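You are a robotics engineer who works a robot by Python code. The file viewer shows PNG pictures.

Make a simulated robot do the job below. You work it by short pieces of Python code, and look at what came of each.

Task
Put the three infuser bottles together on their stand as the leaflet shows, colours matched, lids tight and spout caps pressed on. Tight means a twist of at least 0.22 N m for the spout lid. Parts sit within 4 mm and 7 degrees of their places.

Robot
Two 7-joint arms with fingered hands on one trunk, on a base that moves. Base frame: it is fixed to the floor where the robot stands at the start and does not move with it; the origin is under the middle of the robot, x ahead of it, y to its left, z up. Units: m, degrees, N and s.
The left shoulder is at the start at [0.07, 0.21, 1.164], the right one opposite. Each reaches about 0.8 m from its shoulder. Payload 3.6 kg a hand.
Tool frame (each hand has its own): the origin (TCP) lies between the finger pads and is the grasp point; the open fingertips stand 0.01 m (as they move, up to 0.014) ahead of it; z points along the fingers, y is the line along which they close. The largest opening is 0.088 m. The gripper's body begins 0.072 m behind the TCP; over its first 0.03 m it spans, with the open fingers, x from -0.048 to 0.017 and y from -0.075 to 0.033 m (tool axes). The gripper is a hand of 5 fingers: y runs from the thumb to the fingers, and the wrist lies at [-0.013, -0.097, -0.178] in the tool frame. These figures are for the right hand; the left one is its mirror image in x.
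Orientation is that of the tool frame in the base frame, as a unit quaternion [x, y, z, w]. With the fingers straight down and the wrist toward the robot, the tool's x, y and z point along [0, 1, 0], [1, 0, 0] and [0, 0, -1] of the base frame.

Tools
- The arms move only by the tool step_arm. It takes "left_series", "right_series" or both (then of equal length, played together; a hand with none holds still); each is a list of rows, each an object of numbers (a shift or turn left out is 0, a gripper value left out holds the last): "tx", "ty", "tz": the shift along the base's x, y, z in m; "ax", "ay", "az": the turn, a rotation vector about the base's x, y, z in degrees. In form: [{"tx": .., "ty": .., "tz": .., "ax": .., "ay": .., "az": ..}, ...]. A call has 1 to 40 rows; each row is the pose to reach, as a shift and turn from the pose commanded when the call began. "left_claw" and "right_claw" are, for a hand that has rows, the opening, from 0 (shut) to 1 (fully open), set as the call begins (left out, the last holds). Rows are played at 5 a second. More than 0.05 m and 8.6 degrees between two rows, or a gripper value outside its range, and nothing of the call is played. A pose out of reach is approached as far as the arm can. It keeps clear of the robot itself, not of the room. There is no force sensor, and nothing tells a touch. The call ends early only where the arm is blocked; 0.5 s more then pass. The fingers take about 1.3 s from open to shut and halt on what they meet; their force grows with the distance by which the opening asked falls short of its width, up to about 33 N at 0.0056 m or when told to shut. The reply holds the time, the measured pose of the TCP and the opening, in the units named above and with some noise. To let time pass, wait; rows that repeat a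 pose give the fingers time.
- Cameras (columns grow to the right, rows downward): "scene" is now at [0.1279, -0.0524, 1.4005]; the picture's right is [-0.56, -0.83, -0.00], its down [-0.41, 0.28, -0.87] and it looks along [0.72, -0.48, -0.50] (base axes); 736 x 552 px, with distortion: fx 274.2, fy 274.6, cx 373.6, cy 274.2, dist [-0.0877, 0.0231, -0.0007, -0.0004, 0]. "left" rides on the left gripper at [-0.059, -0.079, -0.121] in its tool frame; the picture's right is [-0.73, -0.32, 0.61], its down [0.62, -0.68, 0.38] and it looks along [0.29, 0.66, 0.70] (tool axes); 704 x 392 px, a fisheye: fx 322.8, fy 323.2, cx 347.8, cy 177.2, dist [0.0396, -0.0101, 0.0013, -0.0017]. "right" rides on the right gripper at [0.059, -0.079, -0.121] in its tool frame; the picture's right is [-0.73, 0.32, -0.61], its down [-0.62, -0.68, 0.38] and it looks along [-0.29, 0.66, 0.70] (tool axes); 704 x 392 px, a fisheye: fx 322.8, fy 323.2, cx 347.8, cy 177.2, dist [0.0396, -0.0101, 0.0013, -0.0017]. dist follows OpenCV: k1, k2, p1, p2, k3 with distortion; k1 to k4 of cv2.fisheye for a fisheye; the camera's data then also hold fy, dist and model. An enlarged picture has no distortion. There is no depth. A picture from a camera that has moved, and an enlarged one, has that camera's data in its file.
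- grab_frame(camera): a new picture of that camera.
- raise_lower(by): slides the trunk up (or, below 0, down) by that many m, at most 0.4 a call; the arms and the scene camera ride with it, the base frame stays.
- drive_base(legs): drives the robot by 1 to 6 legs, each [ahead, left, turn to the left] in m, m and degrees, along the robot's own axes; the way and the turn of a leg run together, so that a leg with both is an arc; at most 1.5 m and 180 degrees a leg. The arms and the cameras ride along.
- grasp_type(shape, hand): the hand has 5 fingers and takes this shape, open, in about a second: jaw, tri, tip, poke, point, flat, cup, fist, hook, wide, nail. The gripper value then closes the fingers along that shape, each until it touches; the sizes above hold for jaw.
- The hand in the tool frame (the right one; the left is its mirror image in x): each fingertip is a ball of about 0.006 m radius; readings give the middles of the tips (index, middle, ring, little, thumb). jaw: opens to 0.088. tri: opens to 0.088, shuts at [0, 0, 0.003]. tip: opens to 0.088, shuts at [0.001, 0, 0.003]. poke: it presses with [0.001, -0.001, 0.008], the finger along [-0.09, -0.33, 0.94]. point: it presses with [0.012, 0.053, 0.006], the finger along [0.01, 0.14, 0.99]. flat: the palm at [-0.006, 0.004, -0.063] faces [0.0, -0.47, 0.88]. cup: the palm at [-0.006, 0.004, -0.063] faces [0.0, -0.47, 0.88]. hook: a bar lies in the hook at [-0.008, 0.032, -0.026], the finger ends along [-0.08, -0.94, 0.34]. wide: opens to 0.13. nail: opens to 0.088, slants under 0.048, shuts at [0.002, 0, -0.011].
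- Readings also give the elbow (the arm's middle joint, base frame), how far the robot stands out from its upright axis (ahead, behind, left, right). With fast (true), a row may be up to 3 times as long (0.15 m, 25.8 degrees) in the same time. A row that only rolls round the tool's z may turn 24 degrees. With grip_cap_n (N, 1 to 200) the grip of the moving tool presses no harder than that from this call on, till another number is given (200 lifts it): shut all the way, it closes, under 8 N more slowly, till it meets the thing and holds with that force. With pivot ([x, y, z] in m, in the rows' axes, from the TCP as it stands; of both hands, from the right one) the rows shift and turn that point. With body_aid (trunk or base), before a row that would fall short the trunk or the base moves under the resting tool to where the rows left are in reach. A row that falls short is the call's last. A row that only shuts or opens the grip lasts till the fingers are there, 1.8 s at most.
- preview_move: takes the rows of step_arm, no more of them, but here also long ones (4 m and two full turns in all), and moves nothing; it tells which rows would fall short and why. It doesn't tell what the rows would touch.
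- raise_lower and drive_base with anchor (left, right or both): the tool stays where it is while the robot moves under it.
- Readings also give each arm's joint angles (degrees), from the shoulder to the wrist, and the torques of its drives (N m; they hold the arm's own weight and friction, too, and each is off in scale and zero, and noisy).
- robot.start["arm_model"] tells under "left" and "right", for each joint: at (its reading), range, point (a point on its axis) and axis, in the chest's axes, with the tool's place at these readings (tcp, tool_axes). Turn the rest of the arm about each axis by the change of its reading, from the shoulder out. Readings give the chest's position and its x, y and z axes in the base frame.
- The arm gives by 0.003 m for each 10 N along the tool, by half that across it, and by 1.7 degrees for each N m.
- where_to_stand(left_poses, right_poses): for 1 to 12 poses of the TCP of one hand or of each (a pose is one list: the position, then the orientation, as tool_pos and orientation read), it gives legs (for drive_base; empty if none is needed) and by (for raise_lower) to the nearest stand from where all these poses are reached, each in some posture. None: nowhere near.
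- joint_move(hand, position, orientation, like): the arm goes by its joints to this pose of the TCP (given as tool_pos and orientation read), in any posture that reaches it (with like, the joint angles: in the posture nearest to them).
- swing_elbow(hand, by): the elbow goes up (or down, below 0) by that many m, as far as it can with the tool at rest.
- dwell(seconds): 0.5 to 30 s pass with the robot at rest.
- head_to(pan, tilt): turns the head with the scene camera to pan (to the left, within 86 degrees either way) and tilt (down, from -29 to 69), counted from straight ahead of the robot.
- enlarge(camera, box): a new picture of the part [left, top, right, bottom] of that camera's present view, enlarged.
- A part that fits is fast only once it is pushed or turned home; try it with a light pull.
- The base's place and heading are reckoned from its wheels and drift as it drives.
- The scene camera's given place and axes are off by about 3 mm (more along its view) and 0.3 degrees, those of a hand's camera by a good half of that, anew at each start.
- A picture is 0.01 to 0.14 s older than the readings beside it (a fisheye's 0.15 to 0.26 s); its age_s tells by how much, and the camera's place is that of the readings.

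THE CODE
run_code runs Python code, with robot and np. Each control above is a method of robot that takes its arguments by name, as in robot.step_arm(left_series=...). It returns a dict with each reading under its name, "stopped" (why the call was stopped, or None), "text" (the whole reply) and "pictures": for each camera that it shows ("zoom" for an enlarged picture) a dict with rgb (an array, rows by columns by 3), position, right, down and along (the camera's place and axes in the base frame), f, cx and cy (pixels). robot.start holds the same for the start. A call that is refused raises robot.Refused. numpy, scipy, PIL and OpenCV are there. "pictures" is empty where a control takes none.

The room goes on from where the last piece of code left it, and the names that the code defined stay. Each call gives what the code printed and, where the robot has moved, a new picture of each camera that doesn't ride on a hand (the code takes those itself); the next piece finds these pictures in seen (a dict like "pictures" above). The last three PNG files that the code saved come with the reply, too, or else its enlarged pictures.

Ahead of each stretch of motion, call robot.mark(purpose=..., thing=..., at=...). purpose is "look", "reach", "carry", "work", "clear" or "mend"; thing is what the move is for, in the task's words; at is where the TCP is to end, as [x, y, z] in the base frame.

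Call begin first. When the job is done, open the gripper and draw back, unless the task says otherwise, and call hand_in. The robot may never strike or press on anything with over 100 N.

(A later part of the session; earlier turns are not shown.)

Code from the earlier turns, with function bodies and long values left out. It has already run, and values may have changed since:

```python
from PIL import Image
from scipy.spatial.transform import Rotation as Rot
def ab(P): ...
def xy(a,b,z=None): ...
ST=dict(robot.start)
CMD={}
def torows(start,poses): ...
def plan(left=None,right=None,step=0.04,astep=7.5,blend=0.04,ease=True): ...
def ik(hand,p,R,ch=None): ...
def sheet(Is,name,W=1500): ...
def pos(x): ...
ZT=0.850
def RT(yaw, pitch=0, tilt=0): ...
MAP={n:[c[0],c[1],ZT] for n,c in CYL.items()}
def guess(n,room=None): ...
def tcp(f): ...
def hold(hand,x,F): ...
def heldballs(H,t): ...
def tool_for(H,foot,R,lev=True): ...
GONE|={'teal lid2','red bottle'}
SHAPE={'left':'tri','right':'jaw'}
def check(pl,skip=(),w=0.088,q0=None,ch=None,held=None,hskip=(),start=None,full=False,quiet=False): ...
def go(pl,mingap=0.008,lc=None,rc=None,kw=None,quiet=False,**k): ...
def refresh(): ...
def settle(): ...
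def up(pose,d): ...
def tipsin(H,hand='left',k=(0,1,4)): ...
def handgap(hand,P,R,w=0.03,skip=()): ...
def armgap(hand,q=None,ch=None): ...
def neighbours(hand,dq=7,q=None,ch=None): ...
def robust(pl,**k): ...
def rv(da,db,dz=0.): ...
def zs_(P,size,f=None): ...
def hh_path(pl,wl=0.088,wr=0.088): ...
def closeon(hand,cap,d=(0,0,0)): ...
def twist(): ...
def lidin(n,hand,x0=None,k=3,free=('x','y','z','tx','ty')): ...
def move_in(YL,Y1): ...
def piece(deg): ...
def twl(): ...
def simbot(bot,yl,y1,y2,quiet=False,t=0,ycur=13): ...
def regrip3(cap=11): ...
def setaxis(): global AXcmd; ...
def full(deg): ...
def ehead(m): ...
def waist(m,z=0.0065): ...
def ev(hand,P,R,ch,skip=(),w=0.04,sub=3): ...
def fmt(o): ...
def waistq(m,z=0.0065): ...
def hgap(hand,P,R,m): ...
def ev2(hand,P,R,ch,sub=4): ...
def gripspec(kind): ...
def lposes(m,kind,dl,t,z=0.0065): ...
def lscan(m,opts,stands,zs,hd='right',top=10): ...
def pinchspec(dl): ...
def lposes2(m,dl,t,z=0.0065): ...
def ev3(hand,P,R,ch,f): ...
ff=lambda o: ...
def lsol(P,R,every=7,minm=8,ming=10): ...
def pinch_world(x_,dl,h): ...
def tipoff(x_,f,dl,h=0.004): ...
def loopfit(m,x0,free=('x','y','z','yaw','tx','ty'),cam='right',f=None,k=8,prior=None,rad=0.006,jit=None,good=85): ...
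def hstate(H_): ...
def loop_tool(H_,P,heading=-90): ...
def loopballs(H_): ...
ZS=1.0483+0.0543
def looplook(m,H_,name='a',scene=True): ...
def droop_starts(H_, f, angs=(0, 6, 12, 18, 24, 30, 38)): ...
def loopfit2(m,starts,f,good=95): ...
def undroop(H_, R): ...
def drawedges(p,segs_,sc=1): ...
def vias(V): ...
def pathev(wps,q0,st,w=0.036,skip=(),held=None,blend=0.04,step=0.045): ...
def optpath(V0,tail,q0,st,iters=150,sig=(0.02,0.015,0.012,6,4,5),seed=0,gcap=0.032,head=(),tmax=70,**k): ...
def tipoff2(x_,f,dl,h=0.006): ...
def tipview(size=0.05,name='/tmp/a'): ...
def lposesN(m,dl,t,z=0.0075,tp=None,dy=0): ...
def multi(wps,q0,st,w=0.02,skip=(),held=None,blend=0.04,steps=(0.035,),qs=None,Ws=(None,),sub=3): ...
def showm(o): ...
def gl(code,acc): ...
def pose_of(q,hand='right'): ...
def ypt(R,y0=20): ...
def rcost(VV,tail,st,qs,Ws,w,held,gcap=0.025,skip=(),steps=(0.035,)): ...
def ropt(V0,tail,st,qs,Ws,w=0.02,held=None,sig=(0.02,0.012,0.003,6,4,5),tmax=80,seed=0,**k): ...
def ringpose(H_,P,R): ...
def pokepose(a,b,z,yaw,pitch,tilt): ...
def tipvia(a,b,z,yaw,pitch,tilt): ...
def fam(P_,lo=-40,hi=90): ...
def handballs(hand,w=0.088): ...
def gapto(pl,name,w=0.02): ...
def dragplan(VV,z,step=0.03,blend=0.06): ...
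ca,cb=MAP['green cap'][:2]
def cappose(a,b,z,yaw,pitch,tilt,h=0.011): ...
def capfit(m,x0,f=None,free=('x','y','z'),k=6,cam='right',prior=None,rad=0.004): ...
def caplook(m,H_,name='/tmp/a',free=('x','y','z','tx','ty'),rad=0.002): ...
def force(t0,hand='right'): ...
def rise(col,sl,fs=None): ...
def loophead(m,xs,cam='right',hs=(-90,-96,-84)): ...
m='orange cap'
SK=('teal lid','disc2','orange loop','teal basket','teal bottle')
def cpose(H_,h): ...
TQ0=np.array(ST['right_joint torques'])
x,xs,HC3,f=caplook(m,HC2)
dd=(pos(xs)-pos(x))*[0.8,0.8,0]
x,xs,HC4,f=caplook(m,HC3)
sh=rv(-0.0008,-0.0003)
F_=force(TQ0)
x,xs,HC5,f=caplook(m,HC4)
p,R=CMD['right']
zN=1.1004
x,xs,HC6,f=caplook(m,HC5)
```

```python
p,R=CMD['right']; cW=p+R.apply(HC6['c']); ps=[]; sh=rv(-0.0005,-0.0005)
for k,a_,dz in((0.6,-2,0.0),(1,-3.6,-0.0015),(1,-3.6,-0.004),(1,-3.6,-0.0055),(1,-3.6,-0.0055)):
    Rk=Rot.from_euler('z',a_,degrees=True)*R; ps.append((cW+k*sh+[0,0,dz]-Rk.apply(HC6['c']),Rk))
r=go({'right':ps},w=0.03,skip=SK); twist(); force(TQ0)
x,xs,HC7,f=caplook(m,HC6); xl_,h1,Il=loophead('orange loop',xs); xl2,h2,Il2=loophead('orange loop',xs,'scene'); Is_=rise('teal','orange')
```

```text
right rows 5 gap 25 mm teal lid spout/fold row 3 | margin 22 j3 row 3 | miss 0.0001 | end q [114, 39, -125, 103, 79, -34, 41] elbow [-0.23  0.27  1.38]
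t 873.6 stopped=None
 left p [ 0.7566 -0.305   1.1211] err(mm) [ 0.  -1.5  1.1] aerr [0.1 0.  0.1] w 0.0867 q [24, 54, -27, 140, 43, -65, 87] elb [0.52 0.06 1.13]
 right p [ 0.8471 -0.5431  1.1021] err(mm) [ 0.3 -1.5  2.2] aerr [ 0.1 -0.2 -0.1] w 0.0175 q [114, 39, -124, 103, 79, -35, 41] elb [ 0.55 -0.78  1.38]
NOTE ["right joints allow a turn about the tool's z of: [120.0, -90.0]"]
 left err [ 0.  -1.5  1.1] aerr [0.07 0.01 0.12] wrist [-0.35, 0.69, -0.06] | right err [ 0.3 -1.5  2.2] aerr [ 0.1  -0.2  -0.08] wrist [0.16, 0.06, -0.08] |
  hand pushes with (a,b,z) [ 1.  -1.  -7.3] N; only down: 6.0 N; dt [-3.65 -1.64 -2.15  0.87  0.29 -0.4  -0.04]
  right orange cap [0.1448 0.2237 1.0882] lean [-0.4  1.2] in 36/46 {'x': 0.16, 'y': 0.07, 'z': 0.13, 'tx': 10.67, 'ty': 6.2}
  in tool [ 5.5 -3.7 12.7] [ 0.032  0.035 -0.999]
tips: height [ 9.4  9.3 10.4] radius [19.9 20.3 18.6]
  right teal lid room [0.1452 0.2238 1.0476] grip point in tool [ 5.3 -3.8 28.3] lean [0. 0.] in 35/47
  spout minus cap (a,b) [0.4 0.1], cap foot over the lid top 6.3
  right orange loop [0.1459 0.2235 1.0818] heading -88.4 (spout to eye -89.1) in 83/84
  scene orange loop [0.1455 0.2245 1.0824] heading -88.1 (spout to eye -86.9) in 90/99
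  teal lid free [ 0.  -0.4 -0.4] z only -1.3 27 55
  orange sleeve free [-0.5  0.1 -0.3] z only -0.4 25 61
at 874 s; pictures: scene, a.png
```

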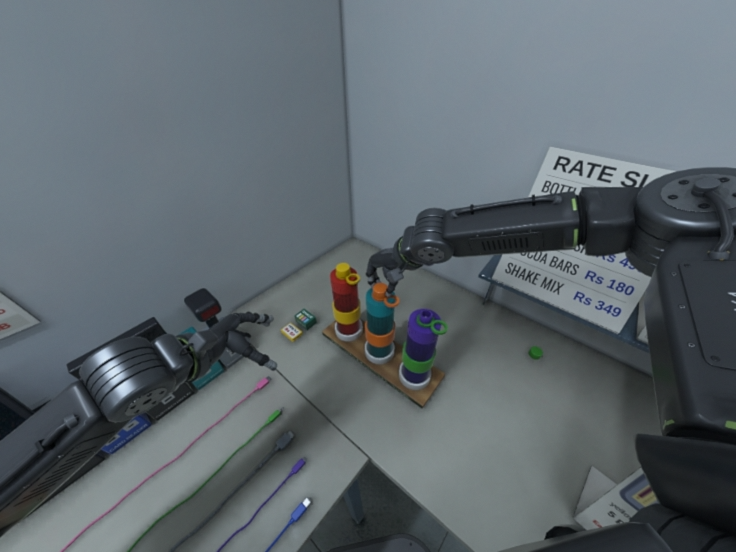

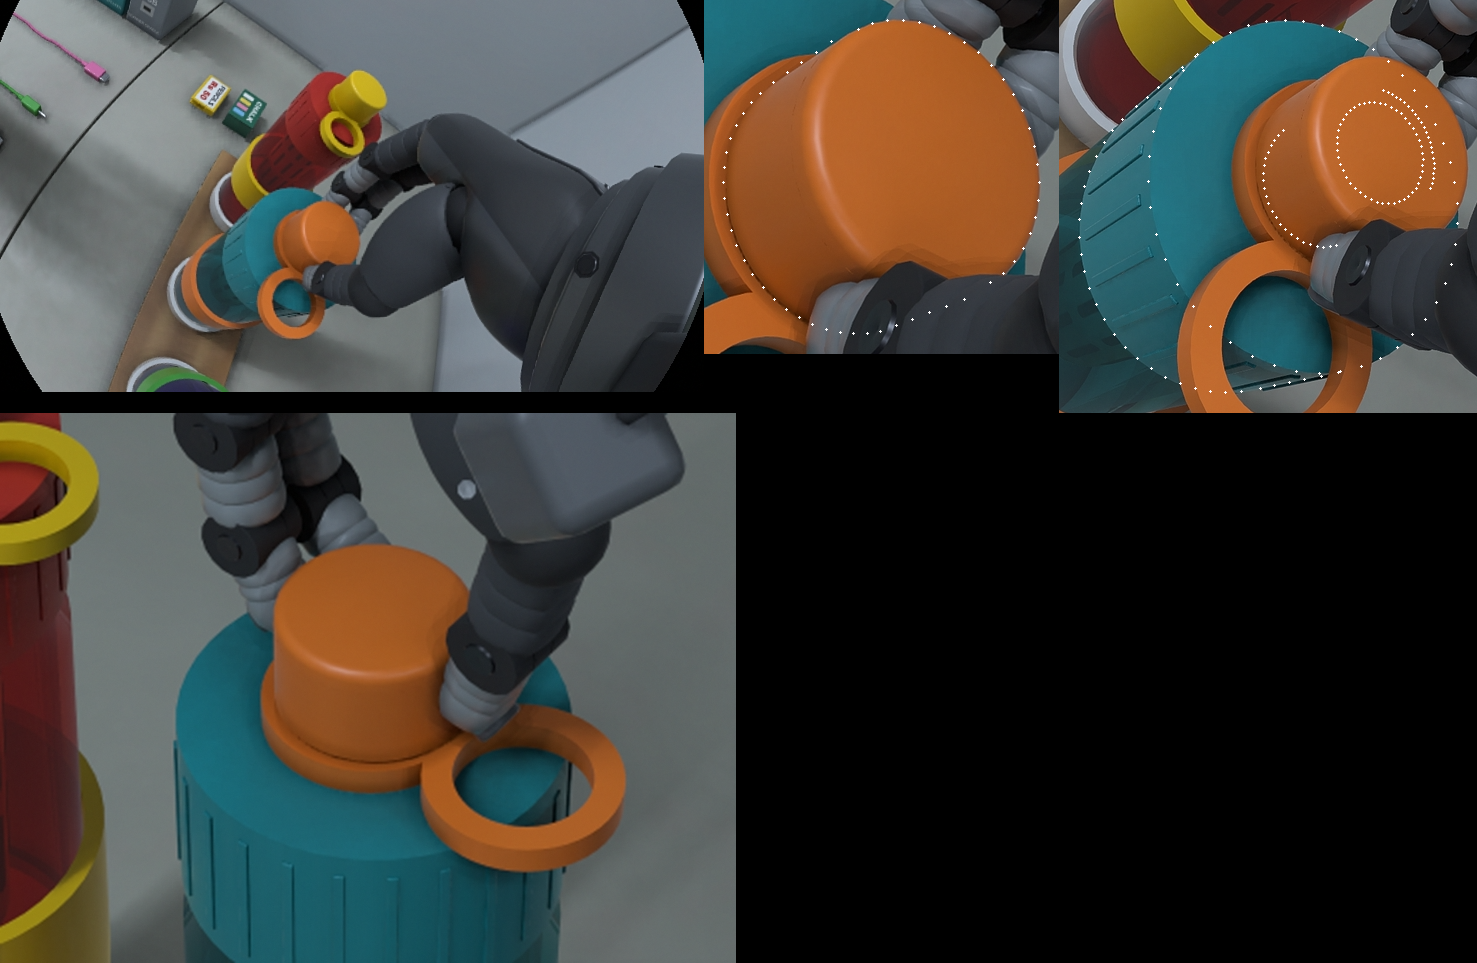

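```python
p,R=CMD['right']; p=p+[0,0,0.0022]
robot.mark(purpose='clear',thing='orange spout cap',at=[float(v) for v in p+[0,0,0.035]])
r=go({'right':[(p,R)]*3+[(p+[0,0,z_],R) for z_ in(0.006,0.018,0.03,0.036)]},rc=0.60,w=0.055,skip=SK); twist(); print(ST['right_fingertips'])
GONE.discard('orange cap'); MAP['orange cap']=[0.145,0.2245,1.0884]; refresh()
xs,f,I2,_=lidin('teal lid','right',free=('x','y','z')); xl_,h1,Il=loophead('orange loop',xs); xl2,h2,Il2=loophead('orange loop',xs,'scene')
xc,f,Ic=capfit('orange cap',guess('orange cap'),free=('x','y','z','tx','ty'),rad=0.002); print('foot over lid %.1f'%((xc['z']-xs['z']-0.0343)*1000))
sheet([Image.fromarray(f['rgb']),Il,Ic,zs_(pos(xc),0.09)],'/tmp/a')
```

```text
right rows 7 gap 26 mm teal lid spout/fold row 0 | margin 23 j3 row 0 | miss 0.0001 | end q [117, 40, -122, 103, 86, -38, 36] elbow [-0.24  0.27  1.39]
t 875.7 stopped=None
 left p [ 0.7565 -0.3051  1.1209] err(mm) [-0.1 -1.6  0.9] aerr [0.1 0.  0.2] w 0.0867 q [23, 54, -27, 140, 43, -65, 87] elb [0.52 0.06 1.13]
 right p [ 0.8468 -0.543   1.1374] err(mm) [ 0.  -1.4 -0.7] aerr [-0.1  0.2  0.1] w 0.0517 q [118, 40, -123, 103, 86, -38, 37] elb [ 0.55 -0.78  1.39]
NOTE ["right joints allow a turn about the tool's z of: [110.0, -80.0]"]
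 left err [-0.1 -1.6  0.9] aerr [0.1  0.04 0.2 ] wrist [-0.29, 0.68, -0.02] | right err [ 0.  -1.4 -0.7] aerr [-0.06  0.18  0.08] wrist [-0.07, 0.45, -0.09] |
[[0.0088, 0.0322, 0.0031], [-0.0067, 0.0324, 0.0038], [-0.021, -0.0056, -0.0467], [-0.0312, -0.0069, -0.0524], [0.0003, -0.0338, 0.0025]]
  right teal lid room [0.1434 0.2265 1.0486] grip point in tool [ 4.3 -4.8 63.2] lean [0. 0.] in 49/51
  right orange loop [0.1439 0.2262 1.0828] heading -88.6 (spout to eye -89.2) in 85/92
  scene orange loop [0.1445 0.2251 1.0827] heading -88.4 (spout to eye -91.1) in 91/96
  right orange cap [0.1413 0.2229 1.094 ] lean [-2.9 -5.8] in 29/50 {'x': 0.11, 'y': 0.06, 'z': 0.29, 'tx': 19.71, 'ty': 7.68}
foot over lid 11.1
at 876 s; pictures: scene, a.png
```

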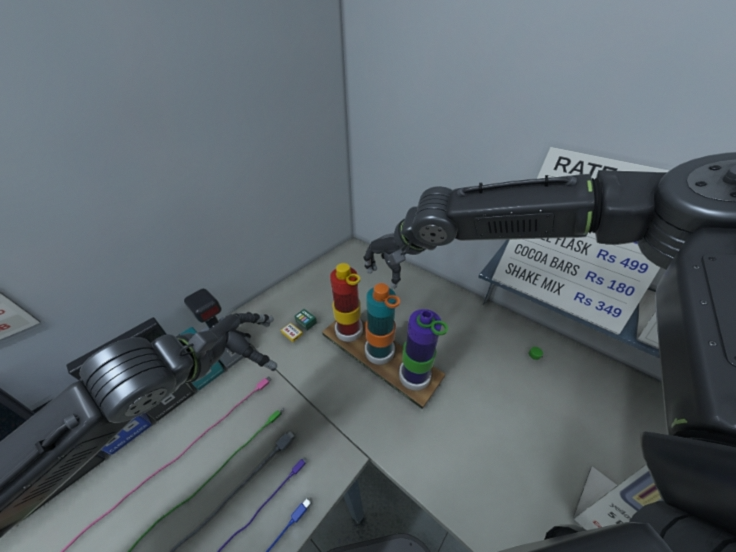

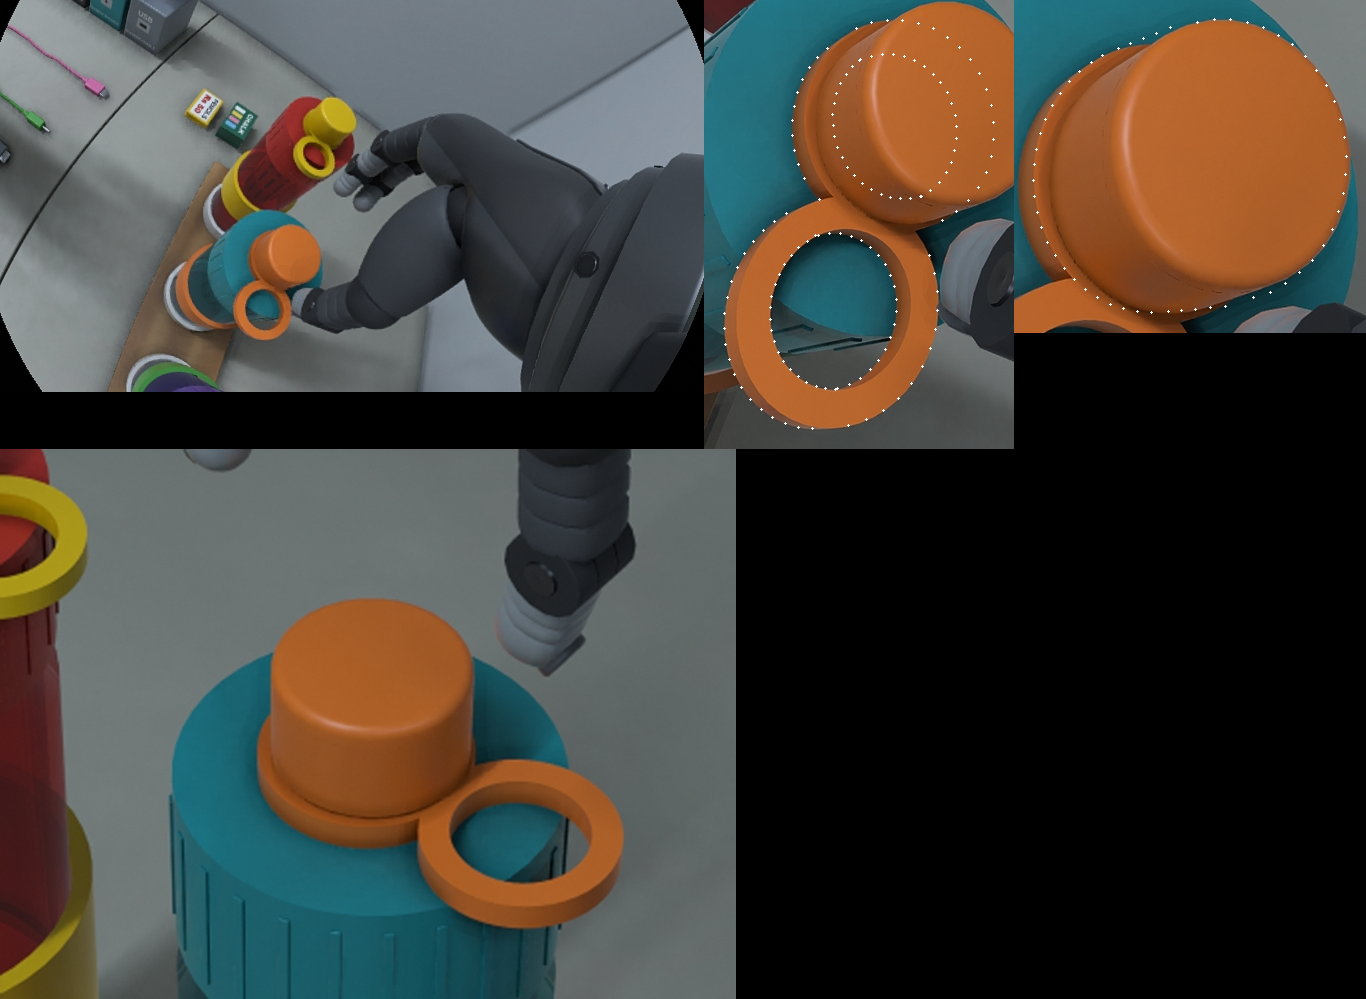

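```python
MAP['orange loop']=[0.1445,0.2251,1.0826,np.radians(-88.5-90)]; refresh()
xc,f,Ic=capfit('orange cap',{**xs,'z':xs['z']+0.0343+0.006},free=('x','y','z','tx','ty'),rad=0,k=2,prior={'z':0.0015,'x':0.001,'y':0.001}); print('foot over lid %.1f'%((xc['z']-xs['z']-0.0343)*1000)); Ic.save('/tmp/a.png')
m='green cap'; SHAPE['right']='tri'
for att in((45,0,38),(50,0,38),(42,2,35),(45,3,34),(50,0,40)):
    P_=cappose(ca,cb,ZT,*att,h=0.012); B_,N_=handballs('right',0.03); X=ab(P_[1].apply(B_[:,:3])+P_[0]); N_=np.array(N_); h=X[:,2]-B_[:,3]-ZT
    print(att,{str(n_):round(h[N_==n_].min()*1000) for n_ in set(N_)}); print('    ',fam(up(P_,0.003),lo=45))
for (a_,b_) in((-0.14,0.37),(-0.13,0.39),(-0.12,0.36)):
  for att in((50,0,38),(50,0,0),(60,0,0)):
    print((a_,b_),att,fam(cappose(a_,b_,ZT,*att,h=0.012),lo=50,hi=100),handgap('right',*cappose(a_,b_,ZT,*att,h=0.012),0.055,('table',))[:2])
```

```text
right orange cap [0.1432 0.2262 1.0893] lean [-1.1 -1.1] in 38/55 {'x': 0.1, 'y': 0.06, 'z': 0.16, 'tx': 15.04, 'ty': 6.06}
foot over lid 6.4
(45, 0, 38) {'finger': 2, 'cam': 57, 'palm': 65, 'fold': 46, 'wrist': 87, 'thumb': 6}
     47,69,-87 z1.20 16b | 52,69,-94 z1.21 23b | 58,69,-102 z1.21 25s | 63,68,-109 z1.22 24s | 68,68,-116 z1.23 22s | 73,67,-122 z1.23 21s | 77,65,-128 z1.24 20s | 81,64,-134 z1.25 19s | 84,63,-139 z1.25 19s | 86,61,-143 z1.26 18s
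(50, 0, 38) {'finger': 2, 'cam': 57, 'palm': 65, 'fold': 46, 'wrist': 87, 'thumb': 6}
     45,71,-86 z1.20 17b | 51,71,-94 z1.21 24b | 58,70,-102 z1.22 25s | 63,70,-110 z1.22 24s | 69,69,-117 z1.23 23s | 74,68,-124 z1.24 21s | 78,67,-130 z1.24 20s | 82,65,-135 z1.25 19s | 85,64,-141 z1.26 19s
(42, 2, 35) {'finger': 3, 'cam': 61, 'palm': 68, 'fold': 47, 'wrist': 89, 'thumb': 5}
     47,70,-87 z1.20 18b | 53,70,-94 z1.21 25s | 59,69,-102 z1.22 23s | 64,69,-110 z1.22 22s | 69,68,-117 z1.23 20s | 74,67,-123 z1.24 19s | 78,66,-129 z1.24 18s | 82,65,-135 z1.25 18s | 85,63,-140 z1.26 17s
(45, 3, 34) {'finger': 3, 'cam': 62, 'palm': 69, 'fold': 47, 'wrist': 89, 'thumb': 5}
     45,71,-86 z1.21 19b | 52,71,-94 z1.21 25s | 58,71,-102 z1.22 23s | 64,70,-110 z1.23 22s | 70,70,-118 z1.23 20s | 75,69,-125 z1.24 19s | 79,67,-131 z1.25 18s | 83,66,-136 z1.25 17s | 86,64,-142 z1.26 17s
(50, 0, 40) {'finger': 2, 'cam': 52, 'palm': 63, 'fold': 46, 'wrist': 84, 'thumb': 6}
     45,70,-85 z1.20 14b | 51,70,-93 z1.21 21b | 57,70,-101 z1.21 28b | 62,69,-109 z1.22 27s | 68,68,-116 z1.23 26s | 72,67,-123 z1.23 25s | 77,66,-129 z1.24 24s | 80,65,-134 z1.25 23s | 83,63,-140 z1.25 22s
(-0.14, 0.37) (50, 0, 38) 53,64,-101 z1.19 12b | 59,64,-108 z1.20 22b | 64,63,-114 z1.21 32b | 68,62,-120 z1.22 42b | 73,60,-126 z1.22 52b | 76,59,-131 z1.23 62b | 80,57,-135 z1.24 72b | 82,56,-140 z1.25 82b (0.08504742300805043, 'stand')
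(-0.14, 0.37) (50, 0, 0) 57,78,-101 z1.24 19b | 67,77,-113 z1.25 25b | 76,76,-124 z1.25 32b | 84,75,-133 z1.26 38b | 89,73,-140 z1.27 44b (0.05595969327006922, 'shelf')
(-0.14, 0.37) (60, 0, 0) 59,78,-103 z1.24 24b | 69,77,-115 z1.25 29b | 78,76,-125 z1.26 35b | 85,75,-134 z1.26 41s | 91,73,-142 z1.27 40s (0.04227555605366781, 'shelf')
(-0.13, 0.39) (50, 0, 38) 50,63,-95 z1.19 10b | 56,63,-102 z1.19 20b | 61,62,-108 z1.20 30b | 65,62,-114 z1.21 40b | 69,61,-120 z1.22 50b | 73,59,-125 z1.23 59b | 77,58,-130 z1.23 69b | 80,56,-135 z1.24 79b | 83,55,-139 z1.25 82s | 85,53,-143 z1.25 82s (0.07703024736511446, 'stand')
(-0.13, 0.39) (50, 0, 0) 51,76,-92 z1.23 24b | 61,75,-103 z1.24 31b | 69,75,-113 z1.24 38s | 76,74,-122 z1.25 37s | 83,72,-130 z1.26 36s | 88,71,-137 z1.27 36s | 92,69,-143 z1.27 35s (0.038000150724012485, 'shelf')
(-0.13, 0.39) (60, 0, 0) 53,76,-94 z1.23 26s | 62,76,-105 z1.24 26s | 71,75,-115 z1.25 25s | 78,74,-124 z1.25 24s | 84,72,-131 z1.26 23s | 89,71,-138 z1.27 23s (0.025114201920699922, 'shelf')
(-0.12, 0.36) (50, 0, 38) 54,61,-101 z1.19 19b | 59,60,-107 z1.19 29b | 63,60,-113 z1.20 39b | 67,59,-118 z1.21 49b | 71,57,-123 z1.22 59b | 75,56,-128 z1.22 69b | 78,54,-132 z1.23 79b | 81,53,-137 z1.24 83g | 83,51,-140 z1.25 83g (0.06940475378079095, 'stand')
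(-0.12, 0.36) (50, 0, 0) 57,75,-99 z1.23 22b | 66,75,-110 z1.24 30b | 74,74,-120 z1.25 37b | 80,73,-128 z1.25 44b | 86,71,-135 z1.26 50b | 90,69,-142 z1.27 57b (0.0651986401247702, 'shelf')
(-0.12, 0.36) (60, 0, 0) 58,76,-101 z1.23 26b | 67,75,-112 z1.24 34b | 75,74,-121 z1.25 40b | 82,73,-130 z1.26 46b | 87,71,-137 z1.26 49s | 92,70,-143 z1.27 48s (0.051259647382369655, 'shelf')
at 876 s; pictures: a.png
```

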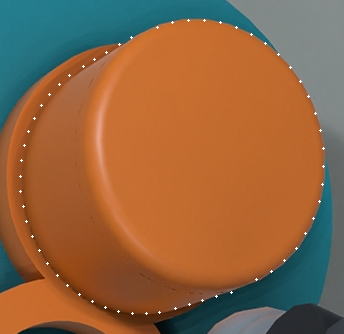

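```python
ATT=(48,0,38); A=cappose(ca,cb,ZT,*ATT,h=0.012); dirn=rv(np.sin(np.radians(138)),np.cos(np.radians(138)))
PRE=(A[0]+0.045*dirn+[0,0,0.006],A[1]); q0=np.array(ST['right_joint angles']); QS=neighbours('right')
VK=optpath([[0.03,0.25,1.15,72,0,5],[-0.09,0.30,1.07,60,0,15],[-0.125,0.38,0.91,50,0,32]],[PRE],q0,CMD['right'],iters=300,tmax=70,w=0.055,gcap=0.035,head=[up(CMD['right'],0.006)])
plK=plan(right=[up(CMD['right'],0.006)]+vias(VK)+[PRE],blend=0.05); c=check(plK,w=0.055,full=True); print(robust(plK,w=0.055))
```

```text
start [42.27   0.008  0.037 13.     9.685]
end [16.312  0.008 16.134 13.    15.597] [79, 64, -131, 93, 9, -53, 76] 299
[[0.071, 0.337, 1.142, 86.809, 4.975, 0.33], [-0.041, 0.307, 1.035, 86.2, 7.2, 11.402], [-0.107, 0.403, 0.922, 57.576, -2.538, 22.439]]
right rows 16 gap 8 mm table/finger row 15 | margin 16 j3 row 7 | miss 0.0001 | end q [79, 64, -131, 93, 9, -53, 76] elbow [-0.36  0.28  1.24]
    [118, 42, -123, 103, 88, -38, 32] 30 orange cap/finger
    [117, 48, -122, 102, 92, -37, 21] 40 orange cap/finger
    [116, 53, -122, 100, 97, -37, 9] 64 orange cap/finger
    [115, 59, -122, 101, 98, -36, 2] 72 purple lid/thumb
    [116, 65, -125, 107, 91, -33, 4] 67 purple lid/thumb
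    [115, 70, -128, 113, 79, -31, 10] 52 purple lid/finger
    [113, 75, -130, 119, 66, -30, 16] 39 purple lid/finger
    [109, 79, -131, 121, 52, -31, 25] 46 purple lid/finger
    [105, 79, -130, 120, 41, -33, 36] 46 shelf/fold
    [101, 77, -130, 117, 33, -37, 45] 33 shelf/fold
    [97, 74, -130, 114, 28, -41, 53] 32 shelf/palm
    [92, 71, -130, 109, 24, -44, 60] 35 shelf/palm
    [88, 69, -130, 104, 19, -47, 66] 42 shelf/palm
    [84, 67, -130, 99, 14, -50, 71] 28 table/finger
    [81, 65, -130, 95, 10, -52, 74] 14 table/finger
    [79, 64, -131, 93, 9, -53, 76] 8 table/finger
   right gap 8 margin 16 miss 0.000 end [79, 64, -131, 93, 9, -53, 76]
   right gap 8 margin 10 miss 0.000 end [82, 63, -134, 93, 9, -53, 78]
   right gap 8 margin 21 miss 0.000 end [76, 65, -126, 93, 9, -54, 74]
0.007778805832544817
at 876 s; pictures: none, as the robot has not moved
```

```python
VK=[[0.055,0.305,1.145,83,2,2],[-0.06,0.315,1.03,76,4,12],[-0.112,0.40,0.92,56,0,25]]
plK=plan(right=[up(CMD['right'],0.006)]+vias(VK)+[PRE],blend=0.06); c=check(plK,w=0.055,skip=('table',)); g_=robust(plK,w=0.055,skip=('table',)); assert g_>0.022
robot.mark(purpose='reach',thing='green spout cap',at=[float(v) for v in A[0]])
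r=go(plK,w=0.055,mingap=0.006); settle(); twist(); print(ST['right_fingertips'],armgap('right'))
x,f,I=capfit(m,guess(m)); p,R=tcp(f); print('cap grip point in tool',np.round(R.inv().apply(pos(x)+[0,0,0.012]-p)*1000,1))
sheet([Image.fromarray(f['rgb']),I,zs_(pos(x)+[0,0,0.02],0.2)],'/tmp/a')
```

```text
right rows 15 gap 28 mm orange cap/finger row 0 | margin 10 j3 row 14 | miss 0.0001 | end q [83, 62, -137, 93, 9, -53, 79] elbow [-0.35  0.29  1.25]
   right gap 28 margin 10 miss 0.000 end [83, 62, -137, 93, 9, -53, 79]
   right gap 28 margin 4 miss 0.000 end [86, 61, -141, 93, 10, -53, 82]
   right gap 28 margin 15 miss 0.000 end [80, 64, -132, 93, 9, -53, 77]
right rows 15 gap 8 mm table/finger row 14 | margin 10 j3 row 14 | miss 0.0001 | end q [83, 62, -137, 93, 9, -53, 79] elbow [-0.35  0.29  1.25]
t 879.7 stopped=None
 left p [ 0.7563 -0.3048  1.1203] err(mm) [-0.3 -1.3  0.3] aerr [0.1 0.  0.1] w 0.0867 q [24, 54, -27, 140, 43, -65, 87] elb [0.53 0.07 1.12]
 right p [ 0.7107 -0.9148  0.8695] err(mm) [ 0.8 -1.3 -0.7] aerr [ 0.   0.2 -0.1] w 0.0517 q [73, 66, -121, 93, 9, -54, 71] elb [ 0.44 -0.86  1.23]
NOTE ["right joints allow a turn about the tool's z of: [40.0, -50.0]"]
 left err [-0.3 -1.3  0.3] aerr [0.07 0.01 0.12] wrist [-0.3, 0.7, -0.01] | right err [ 1.4 -0.5 -1.1] aerr [ 0.01  0.16 -0.09] wrist [-0.27, -0.26, -0.08] |
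[[0.0088, 0.0322, 0.0031], [-0.0067, 0.0324, 0.0038], [-0.021, -0.0056, -0.0467], [-0.0312, -0.0069, -0.0524], [0.0003, -0.0338, 0.0025]] (47, 'shelf', np.str_('fore'))
  right green cap [-0.2027  0.5068  0.8485] lean [0. 0.] in 16/16 {'x': 0.35, 'y': 0.93, 'z': 0.45}
cap grip point in tool [-34.5  -0.1  39.1]
at 880 s; pictures: scene, a.png
```

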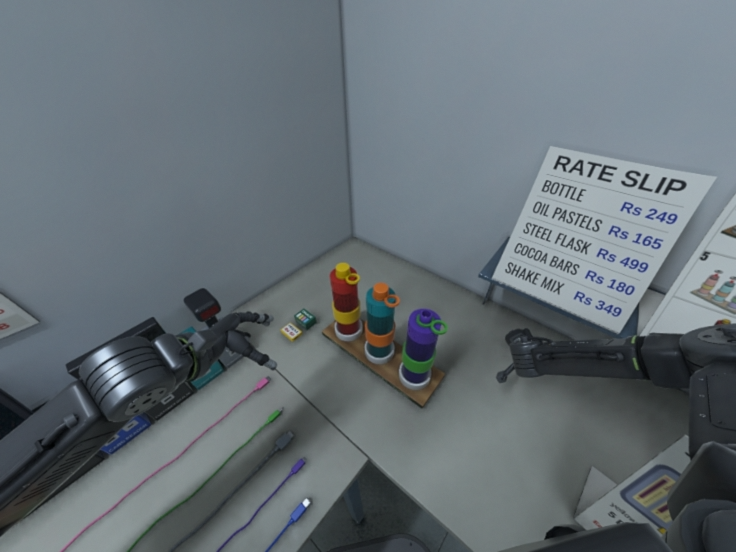

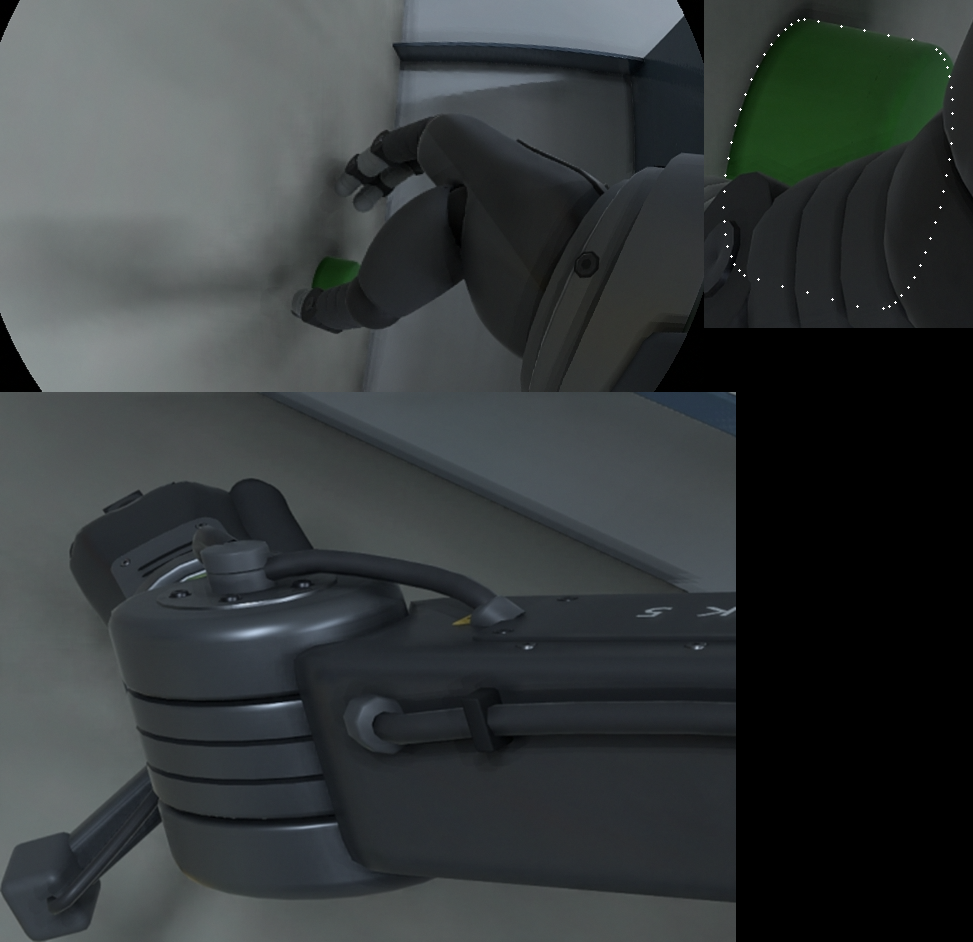

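```python
p,R=CMD['right']; tg=A[0]+[0,0,0.001]
r=go({'right':[(p+(tg-p)*k,R) for k in(0.3,0.65,0.9,1,1)]},w=0.052,skip=(m,'table'),mingap=0.012); twist(); print(armgap('right'),ST['right_joint torques'])
x,f,I=capfit(m,guess(m),prior={'z':0.001}); p,R=tcp(f); print('cap grip point in tool',np.round(R.inv().apply(pos(x)+[0,0,0.012]-p)*1000,1))
T_=p+R.apply(np.array(ST['right_fingertips'])[[0,1,4]]); print('tip heights',np.round((T_[:,2]-x['z'])*1000,1))
sheet([Image.fromarray(f['rgb']).point(lambda v:min(255,int(v*1.6))),I],'/tmp/a')
```

```text
right rows 5 gap 23 mm shelf/fore row 3 | margin 25 j3 row 3 | miss 0.0001 | end q [72, 68, -122, 86, 7, -46, 71] elbow [-0.38  0.28  1.23]
t 881.5 stopped=None
 left p [ 0.7561 -0.3045  1.1203] err(mm) [-0.5 -1.   0.3] aerr [0.1 0.  0.1] w 0.0867 q [24, 54, -27, 140, 43, -65, 87] elb [0.53 0.07 1.12]
 right p [ 0.7025 -0.956   0.8634] err(mm) [-0.2  1.9 -1.8] aerr [ 0.  0. -0.] w 0.0516 q [71, 68, -121, 87, 7, -46, 71] elb [ 0.43 -0.87  1.23]
NOTE ["right joints allow a turn about the tool's z of: [50.0, -40.0]"]
 left err [-0.5 -1.   0.3] aerr [0.07 0.01 0.12] wrist [-0.3, 0.66, -0.04] | right err [-0.2  1.9 -1.8] aerr [ 0.    0.01 -0.04] wrist [-0.18, -0.11, -0.06] |
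(25, 'shelf', np.str_('fore')) [7.59, 3.61, 3.47, -0.54, -0.18, -0.11, -0.06]
  right green cap [-0.2025  0.5018  0.8503] lean [0. 0.] in 29/35 {'x': 0.07, 'y': 0.17, 'z': 0.1}
cap grip point in tool [-2.8 -1.7  4.4]
tip heights [ 7.  14.9 11.7]
at 881 s; pictures: scene, a.png
```

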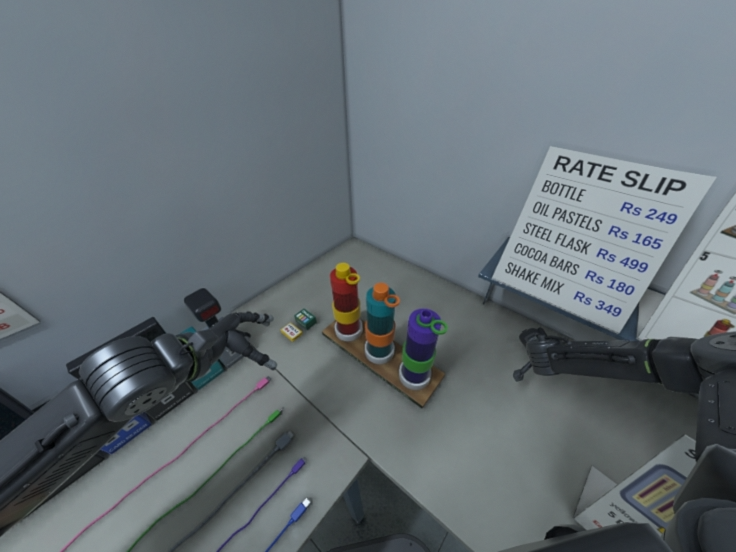

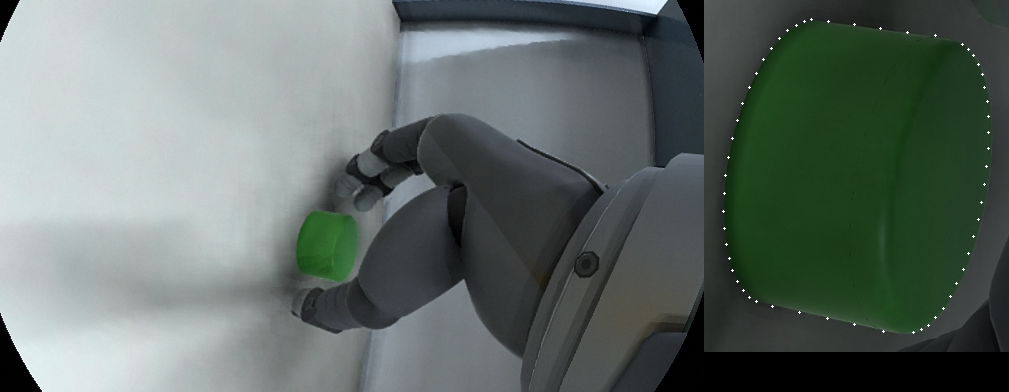

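```python
dd=-0.002*dirn+[0,0,0.0007]
closeon('right',6,dd); 
T_=np.array(ST['right_fingertips'])
if T_[0,1]-T_[4,1]>0.044: settle()
print(ST['right_fingertips'],ST['right_width']); twist()
x,f,I=capfit(m,x,free=('x','y','z','tx','ty'),prior={'z':0.001}); HC=hold('right',x,{'right':f}); print(np.round(HC['c']*1000,1)); tipsin(HC,'right')
sheet([Image.fromarray(f['rgb']).point(lambda v:min(255,int(v*1.6))),I],'/tmp/a')
```

```text
right closed: t 882.4 tips y [ 0.0216  0.0202 -0.0231] torq [8.77, 3.83, 3.67, -0.23, -0.18, -0.21, -0.1] None
[[0.0072, 0.019, 0.0027], [-0.0067, 0.0175, 0.0031], [-0.0212, -0.0063, -0.0482], [-0.0302, -0.0069, -0.0529], [-0.0001, -0.0203, 0.0021]] 0.0275
 left err [-0.5 -1.3  0.3] aerr [0.07 0.01 0.12] wrist [-0.3, 0.67, -0.02] | right err [-0.6  0.7 -1.4] aerr [ 0.01  0.16 -0.09] wrist [-0.21, -0.1, -0.06] |
  right green cap [-0.2044  0.5006  0.8512] lean [0.  1.2] in 37/37 {'x': 0.1, 'y': 0.2, 'z': 0.1, 'tx': 3.3, 'ty': 3.69}
[ 8.1 -3.  11.3]
tips: height [ 7.4 15.4 12.4] radius [22.5 21.7 17.3]
at 883 s; pictures: scene, a.png
```

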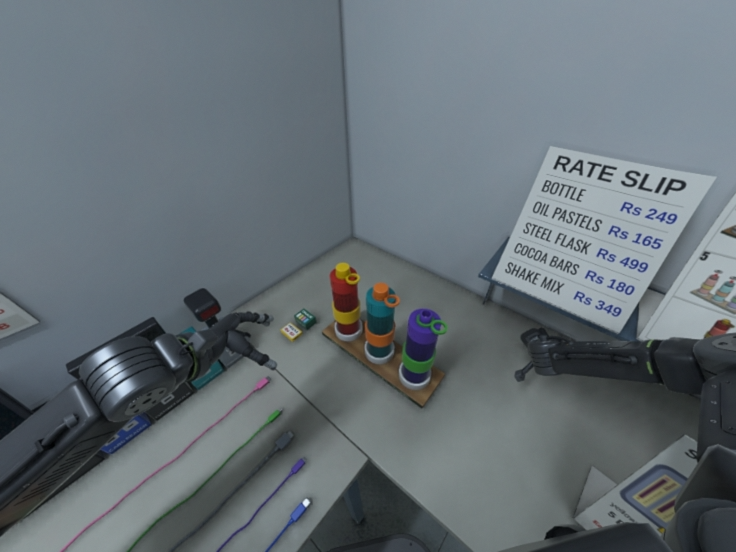

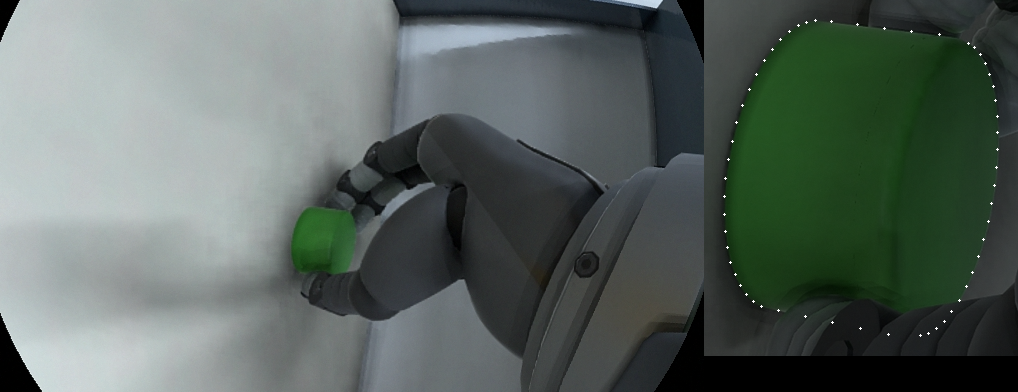

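```python
GONE.add(m); refresh(); HB=heldballs(HC,'cap'); q0=np.array(ST['right_joint angles']); p,R=CMD['right']
for yaw in(70,78,86,95):
    Bh=tool_for(HC,xy(0.0285,0.2255,ZS+0.007),RT(yaw,0,38)); s_=''
    for Pz in(up(Bh,0.02),Bh,up(Bh,-0.021)):
        sol,d_=ik('right',*Pz); s=sol[(sol[:,2]<-30)&(sol[:,5]<0)&(sol[:,0]>30)]; s=s[s[:,7].argmax()]; s_+=str(np.round(s[:8]).astype(int).tolist())
    print(yaw,s_)
Bh=tool_for(HC,xy(0.0285,0.2255,ZS+0.007),RT(80,0,38))
HD=[(p+[0,0,0.006]+0.01*dirn,R),(p+[0,0,0.02]+0.07*dirn,R)]
VC=optpath([[-0.10,0.35,0.97,62,0,36],[-0.045,0.27,1.13,76,0,36]],[up(Bh,0.02),Bh],q0,CMD['right'],iters=250,tmax=50,w=0.03,held=HB,gcap=0.035,head=HD,sig=(0.02,0.015,0.012,5,2,3),skip=('table',))
plC=plan(right=HD+vias(VC)+[up(Bh,0.02),Bh],blend=0.05); c=check(plC,w=0.03,held={'right':HB},hskip=('table',),skip=('table',),full=True); print(robust(plC,w=0.03,skip=('table',))); hh_path(plC)
print(robot.preview_move(right_series=torows(CMD['right'],plC['right']+[up(Bh,-0.021)]))['text'][:300])
```

```text
70 [134, 31, -137, 132, 55, -72, 72, 9][130, 31, -137, 132, 52, -73, 75, 8][127, 30, -138, 132, 48, -74, 77, 7]
78 [132, 37, -135, 135, 50, -69, 65, 9][129, 37, -136, 134, 46, -70, 67, 10][125, 37, -136, 134, 42, -71, 69, 10]
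86 [133, 42, -137, 136, 46, -63, 58, 8][130, 42, -137, 136, 41, -64, 61, 8][125, 41, -138, 136, 37, -66, 63, 8]
95 [135, 47, -139, 137, 42, -55, 50, 7][131, 46, -139, 137, 37, -56, 53, 7][127, 46, -140, 137, 33, -58, 55, 7]
start [33.673  0.011  0.018 11.    10.538]
end [21.066  0.011  3.266 14.    15.101] [116, 46, -122, 135, 43, -78, 56] 249
[[-0.1, 0.412, 0.893, 81.023, -0.907, 41.897], [0.04, 0.322, 1.131, 90.474, 3.572, 28.668]]
right rows 17 gap 11 mm purple lid spout/finger row 16 | margin 0 j6 row 16 | miss 0.0001 | end q [110, 48, -116, 135, 42, -81, 53] elbow [-0.27  0.28  1.36] | held gap 6 purple lid spout row 16
    [73, 68, -120, 90, 8, -49, 70] 32 shelf/fore
    [74, 67, -120, 96, 9, -55, 69] 51 shelf/fore
    [74, 67, -121, 100, 5, -55, 67] 52 board/fore
    [75, 68, -121, 102, 1, -52, 65] 49 board/fore
    [75, 68, -122, 103, -4, -49, 63] 47 board/fore
    [76, 69, -123, 105, -6, -45, 59] 48 board/fore
    [81, 71, -123, 109, -1, -42, 52] 59 board/fore
    [87, 72, -123, 114, 7, -43, 45] 49 shelf/fold
    [92, 72, -123, 117, 16, -43, 39] 39 shelf/fold
    [98, 71, -122, 119, 24, -44, 34] 33 shelf/fold
    [102, 70, -121, 120, 33, -45, 30] 43 shelf/fold
    [107, 68, -120, 121, 41, -46, 26] 55 purple lid/finger
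    [110, 65, -118, 121, 48, -49, 25] 61 purple lid/finger
    [112, 61, -116, 126, 47, -58, 32] 52 purple lid/finger
    [112, 55, -115, 132, 44, -71, 43] 30 purple lid spout/thumb
    [112, 49, -114, 135, 44, -81, 51] 22 purple lid spout/finger
    [110, 48, -116, 135, 42, -81, 53] 11 purple lid spout/finger
   right gap 11 margin 0 miss 0.000 end [110, 48, -116, 135, 42, -81, 53]
   right gap 11 margin 6 miss 0.000 end [121, 43, -127, 135, 43, -75, 60]
   right gap 11 margin 0 miss 0.000 end [111, 48, -116, 135, 42, -81, 53]
0.010968903687571727
hand to hand 208 ('thumb', 'cam')
every row is in reach
right fingertips at the last pose, as now bent (base frame): [[0.764, -0.591, 1.095], [0.768, -0.602, 1.104], [0.738, -0.593, 1.153], [0.739, -0.597, 1.163], [0.73, -0.611, 1.101]]
at 883 s; pictures: scene
```

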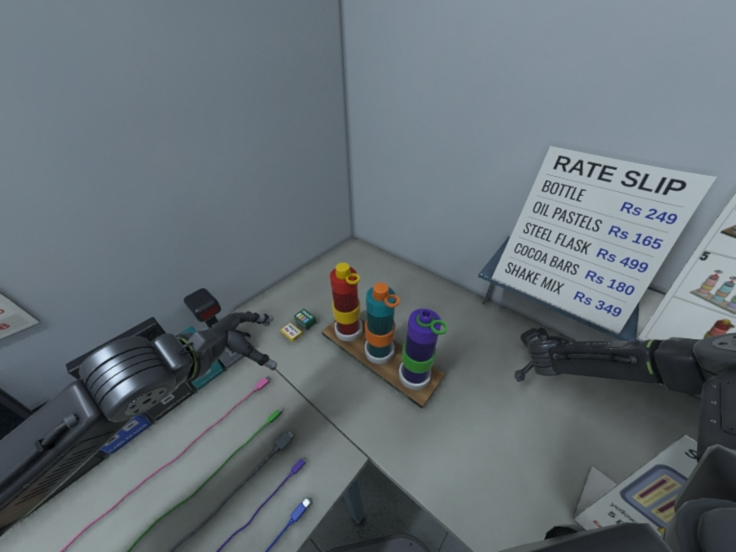

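```python
Bh=tool_for(HC,xy(0.0285,0.2255,ZS+0.008),RT(84,0,38))
VC=[[-0.095,0.39,0.925,68,0,38],[0.0,0.305,1.135,84,2,33]]
plC=plan(right=HD+vias(VC)+[up(Bh,0.022),Bh],blend=0.05); c=check(plC,w=0.03,held={'right':HB},hskip=('table','purple lid','green loop'),skip=('table','purple lid','green loop')); assert c['gap']>0.022
c=check({'right':plC['right'][:-2]},w=0.03,held={'right':HB},hskip=('table',),skip=('table',)); assert c['gap']>0.02
robot.mark(purpose='carry',thing='green spout cap',at=[float(v) for v in Bh[0]-[0,0,0.022]])
r=go(plC,w=0.03,held={'right':HB},hskip=('table',),skip=('table',),mingap=0.004,kw={'grip_cap_n':9}); settle(); twist(); print(ST['right_fingertips'],ST['right_width'])
x,xs,HC2,f=caplook(m,HC)
```

```text
right rows 14 gap 27 mm shelf/fore row 0 | margin 0 j6 row 12 | miss 0.0001 | end q [104, 52, -108, 136, 40, -80, 45] elbow [-0.29  0.29  1.33] | held gap 22 disc3 knob row 13
right rows 12 gap 27 mm shelf/fore row 0 | margin 6 j6 row 11 | miss 0.0001 | end q [106, 59, -108, 135, 43, -75, 39] elbow [-0.32  0.29  1.33] | held gap 23 purple lid spout row 11
right rows 14 gap 12 mm purple lid spout/finger row 13 | margin 0 j6 row 12 | miss 0.0001 | end q [104, 52, -108, 136, 40, -80, 45] elbow [-0.29  0.29  1.33] | held gap 7 purple lid spout row 13
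t 886.4 stopped=None
 left p [ 0.7562 -0.3044  1.1201] err(mm) [-0.4 -0.9  0.1] aerr [0.1 0.  0.2] w 0.0867 q [23, 54, -27, 140, 43, -65, 87] elb [0.52 0.06 1.12]
 right p [ 0.7488 -0.6014  1.1257] err(mm) [ 0.5 -0.2  1.2] aerr [0.2 0.1 0.2] w 0.0250 q [112, 50, -118, 136, 41, -77, 50] elb [ 0.52 -0.82  1.36]
NOTE ["right joints allow a turn about the tool's z of: [30.0, -140.0]"]
 left err [-0.5 -1.8  1. ] aerr [0.07 0.01 0.12] wrist [-0.28, 0.61, -0.04] | right err [ 0.7 -0.   1.3] aerr [0.16 0.14 0.19] wrist [-0.45, -0.01, -0.08] |
[[0.007, 0.0178, 0.004], [-0.0068, 0.0173, 0.0034], [-0.0214, -0.005, -0.0556], [-0.0316, -0.0063, -0.0587], [0.0002, -0.0204, 0.002]] 0.025
  right green cap [0.0308 0.2267 1.1119] lean [-3.5  9.5] in 33/34 {'x': 0.31, 'y': 0.13, 'z': 0.17, 'tx': 6.03, 'ty': 6.91}
  in tool [ 7.6 -1.4 12.1] [-0.451  0.016 -0.892]
tips: height [ 7.8 14.5 12. ] radius [19.4 20.6 19.3]
  right purple lid room [0.0284 0.2247 1.0493] grip point in tool [31.6 -3.8 41.1] lean [0. 0.] in 56/82
  spout minus cap (a,b) [-2.4 -2. ], cap foot over the lid top 28.3
at 887 s; pictures: scene, a.png
```

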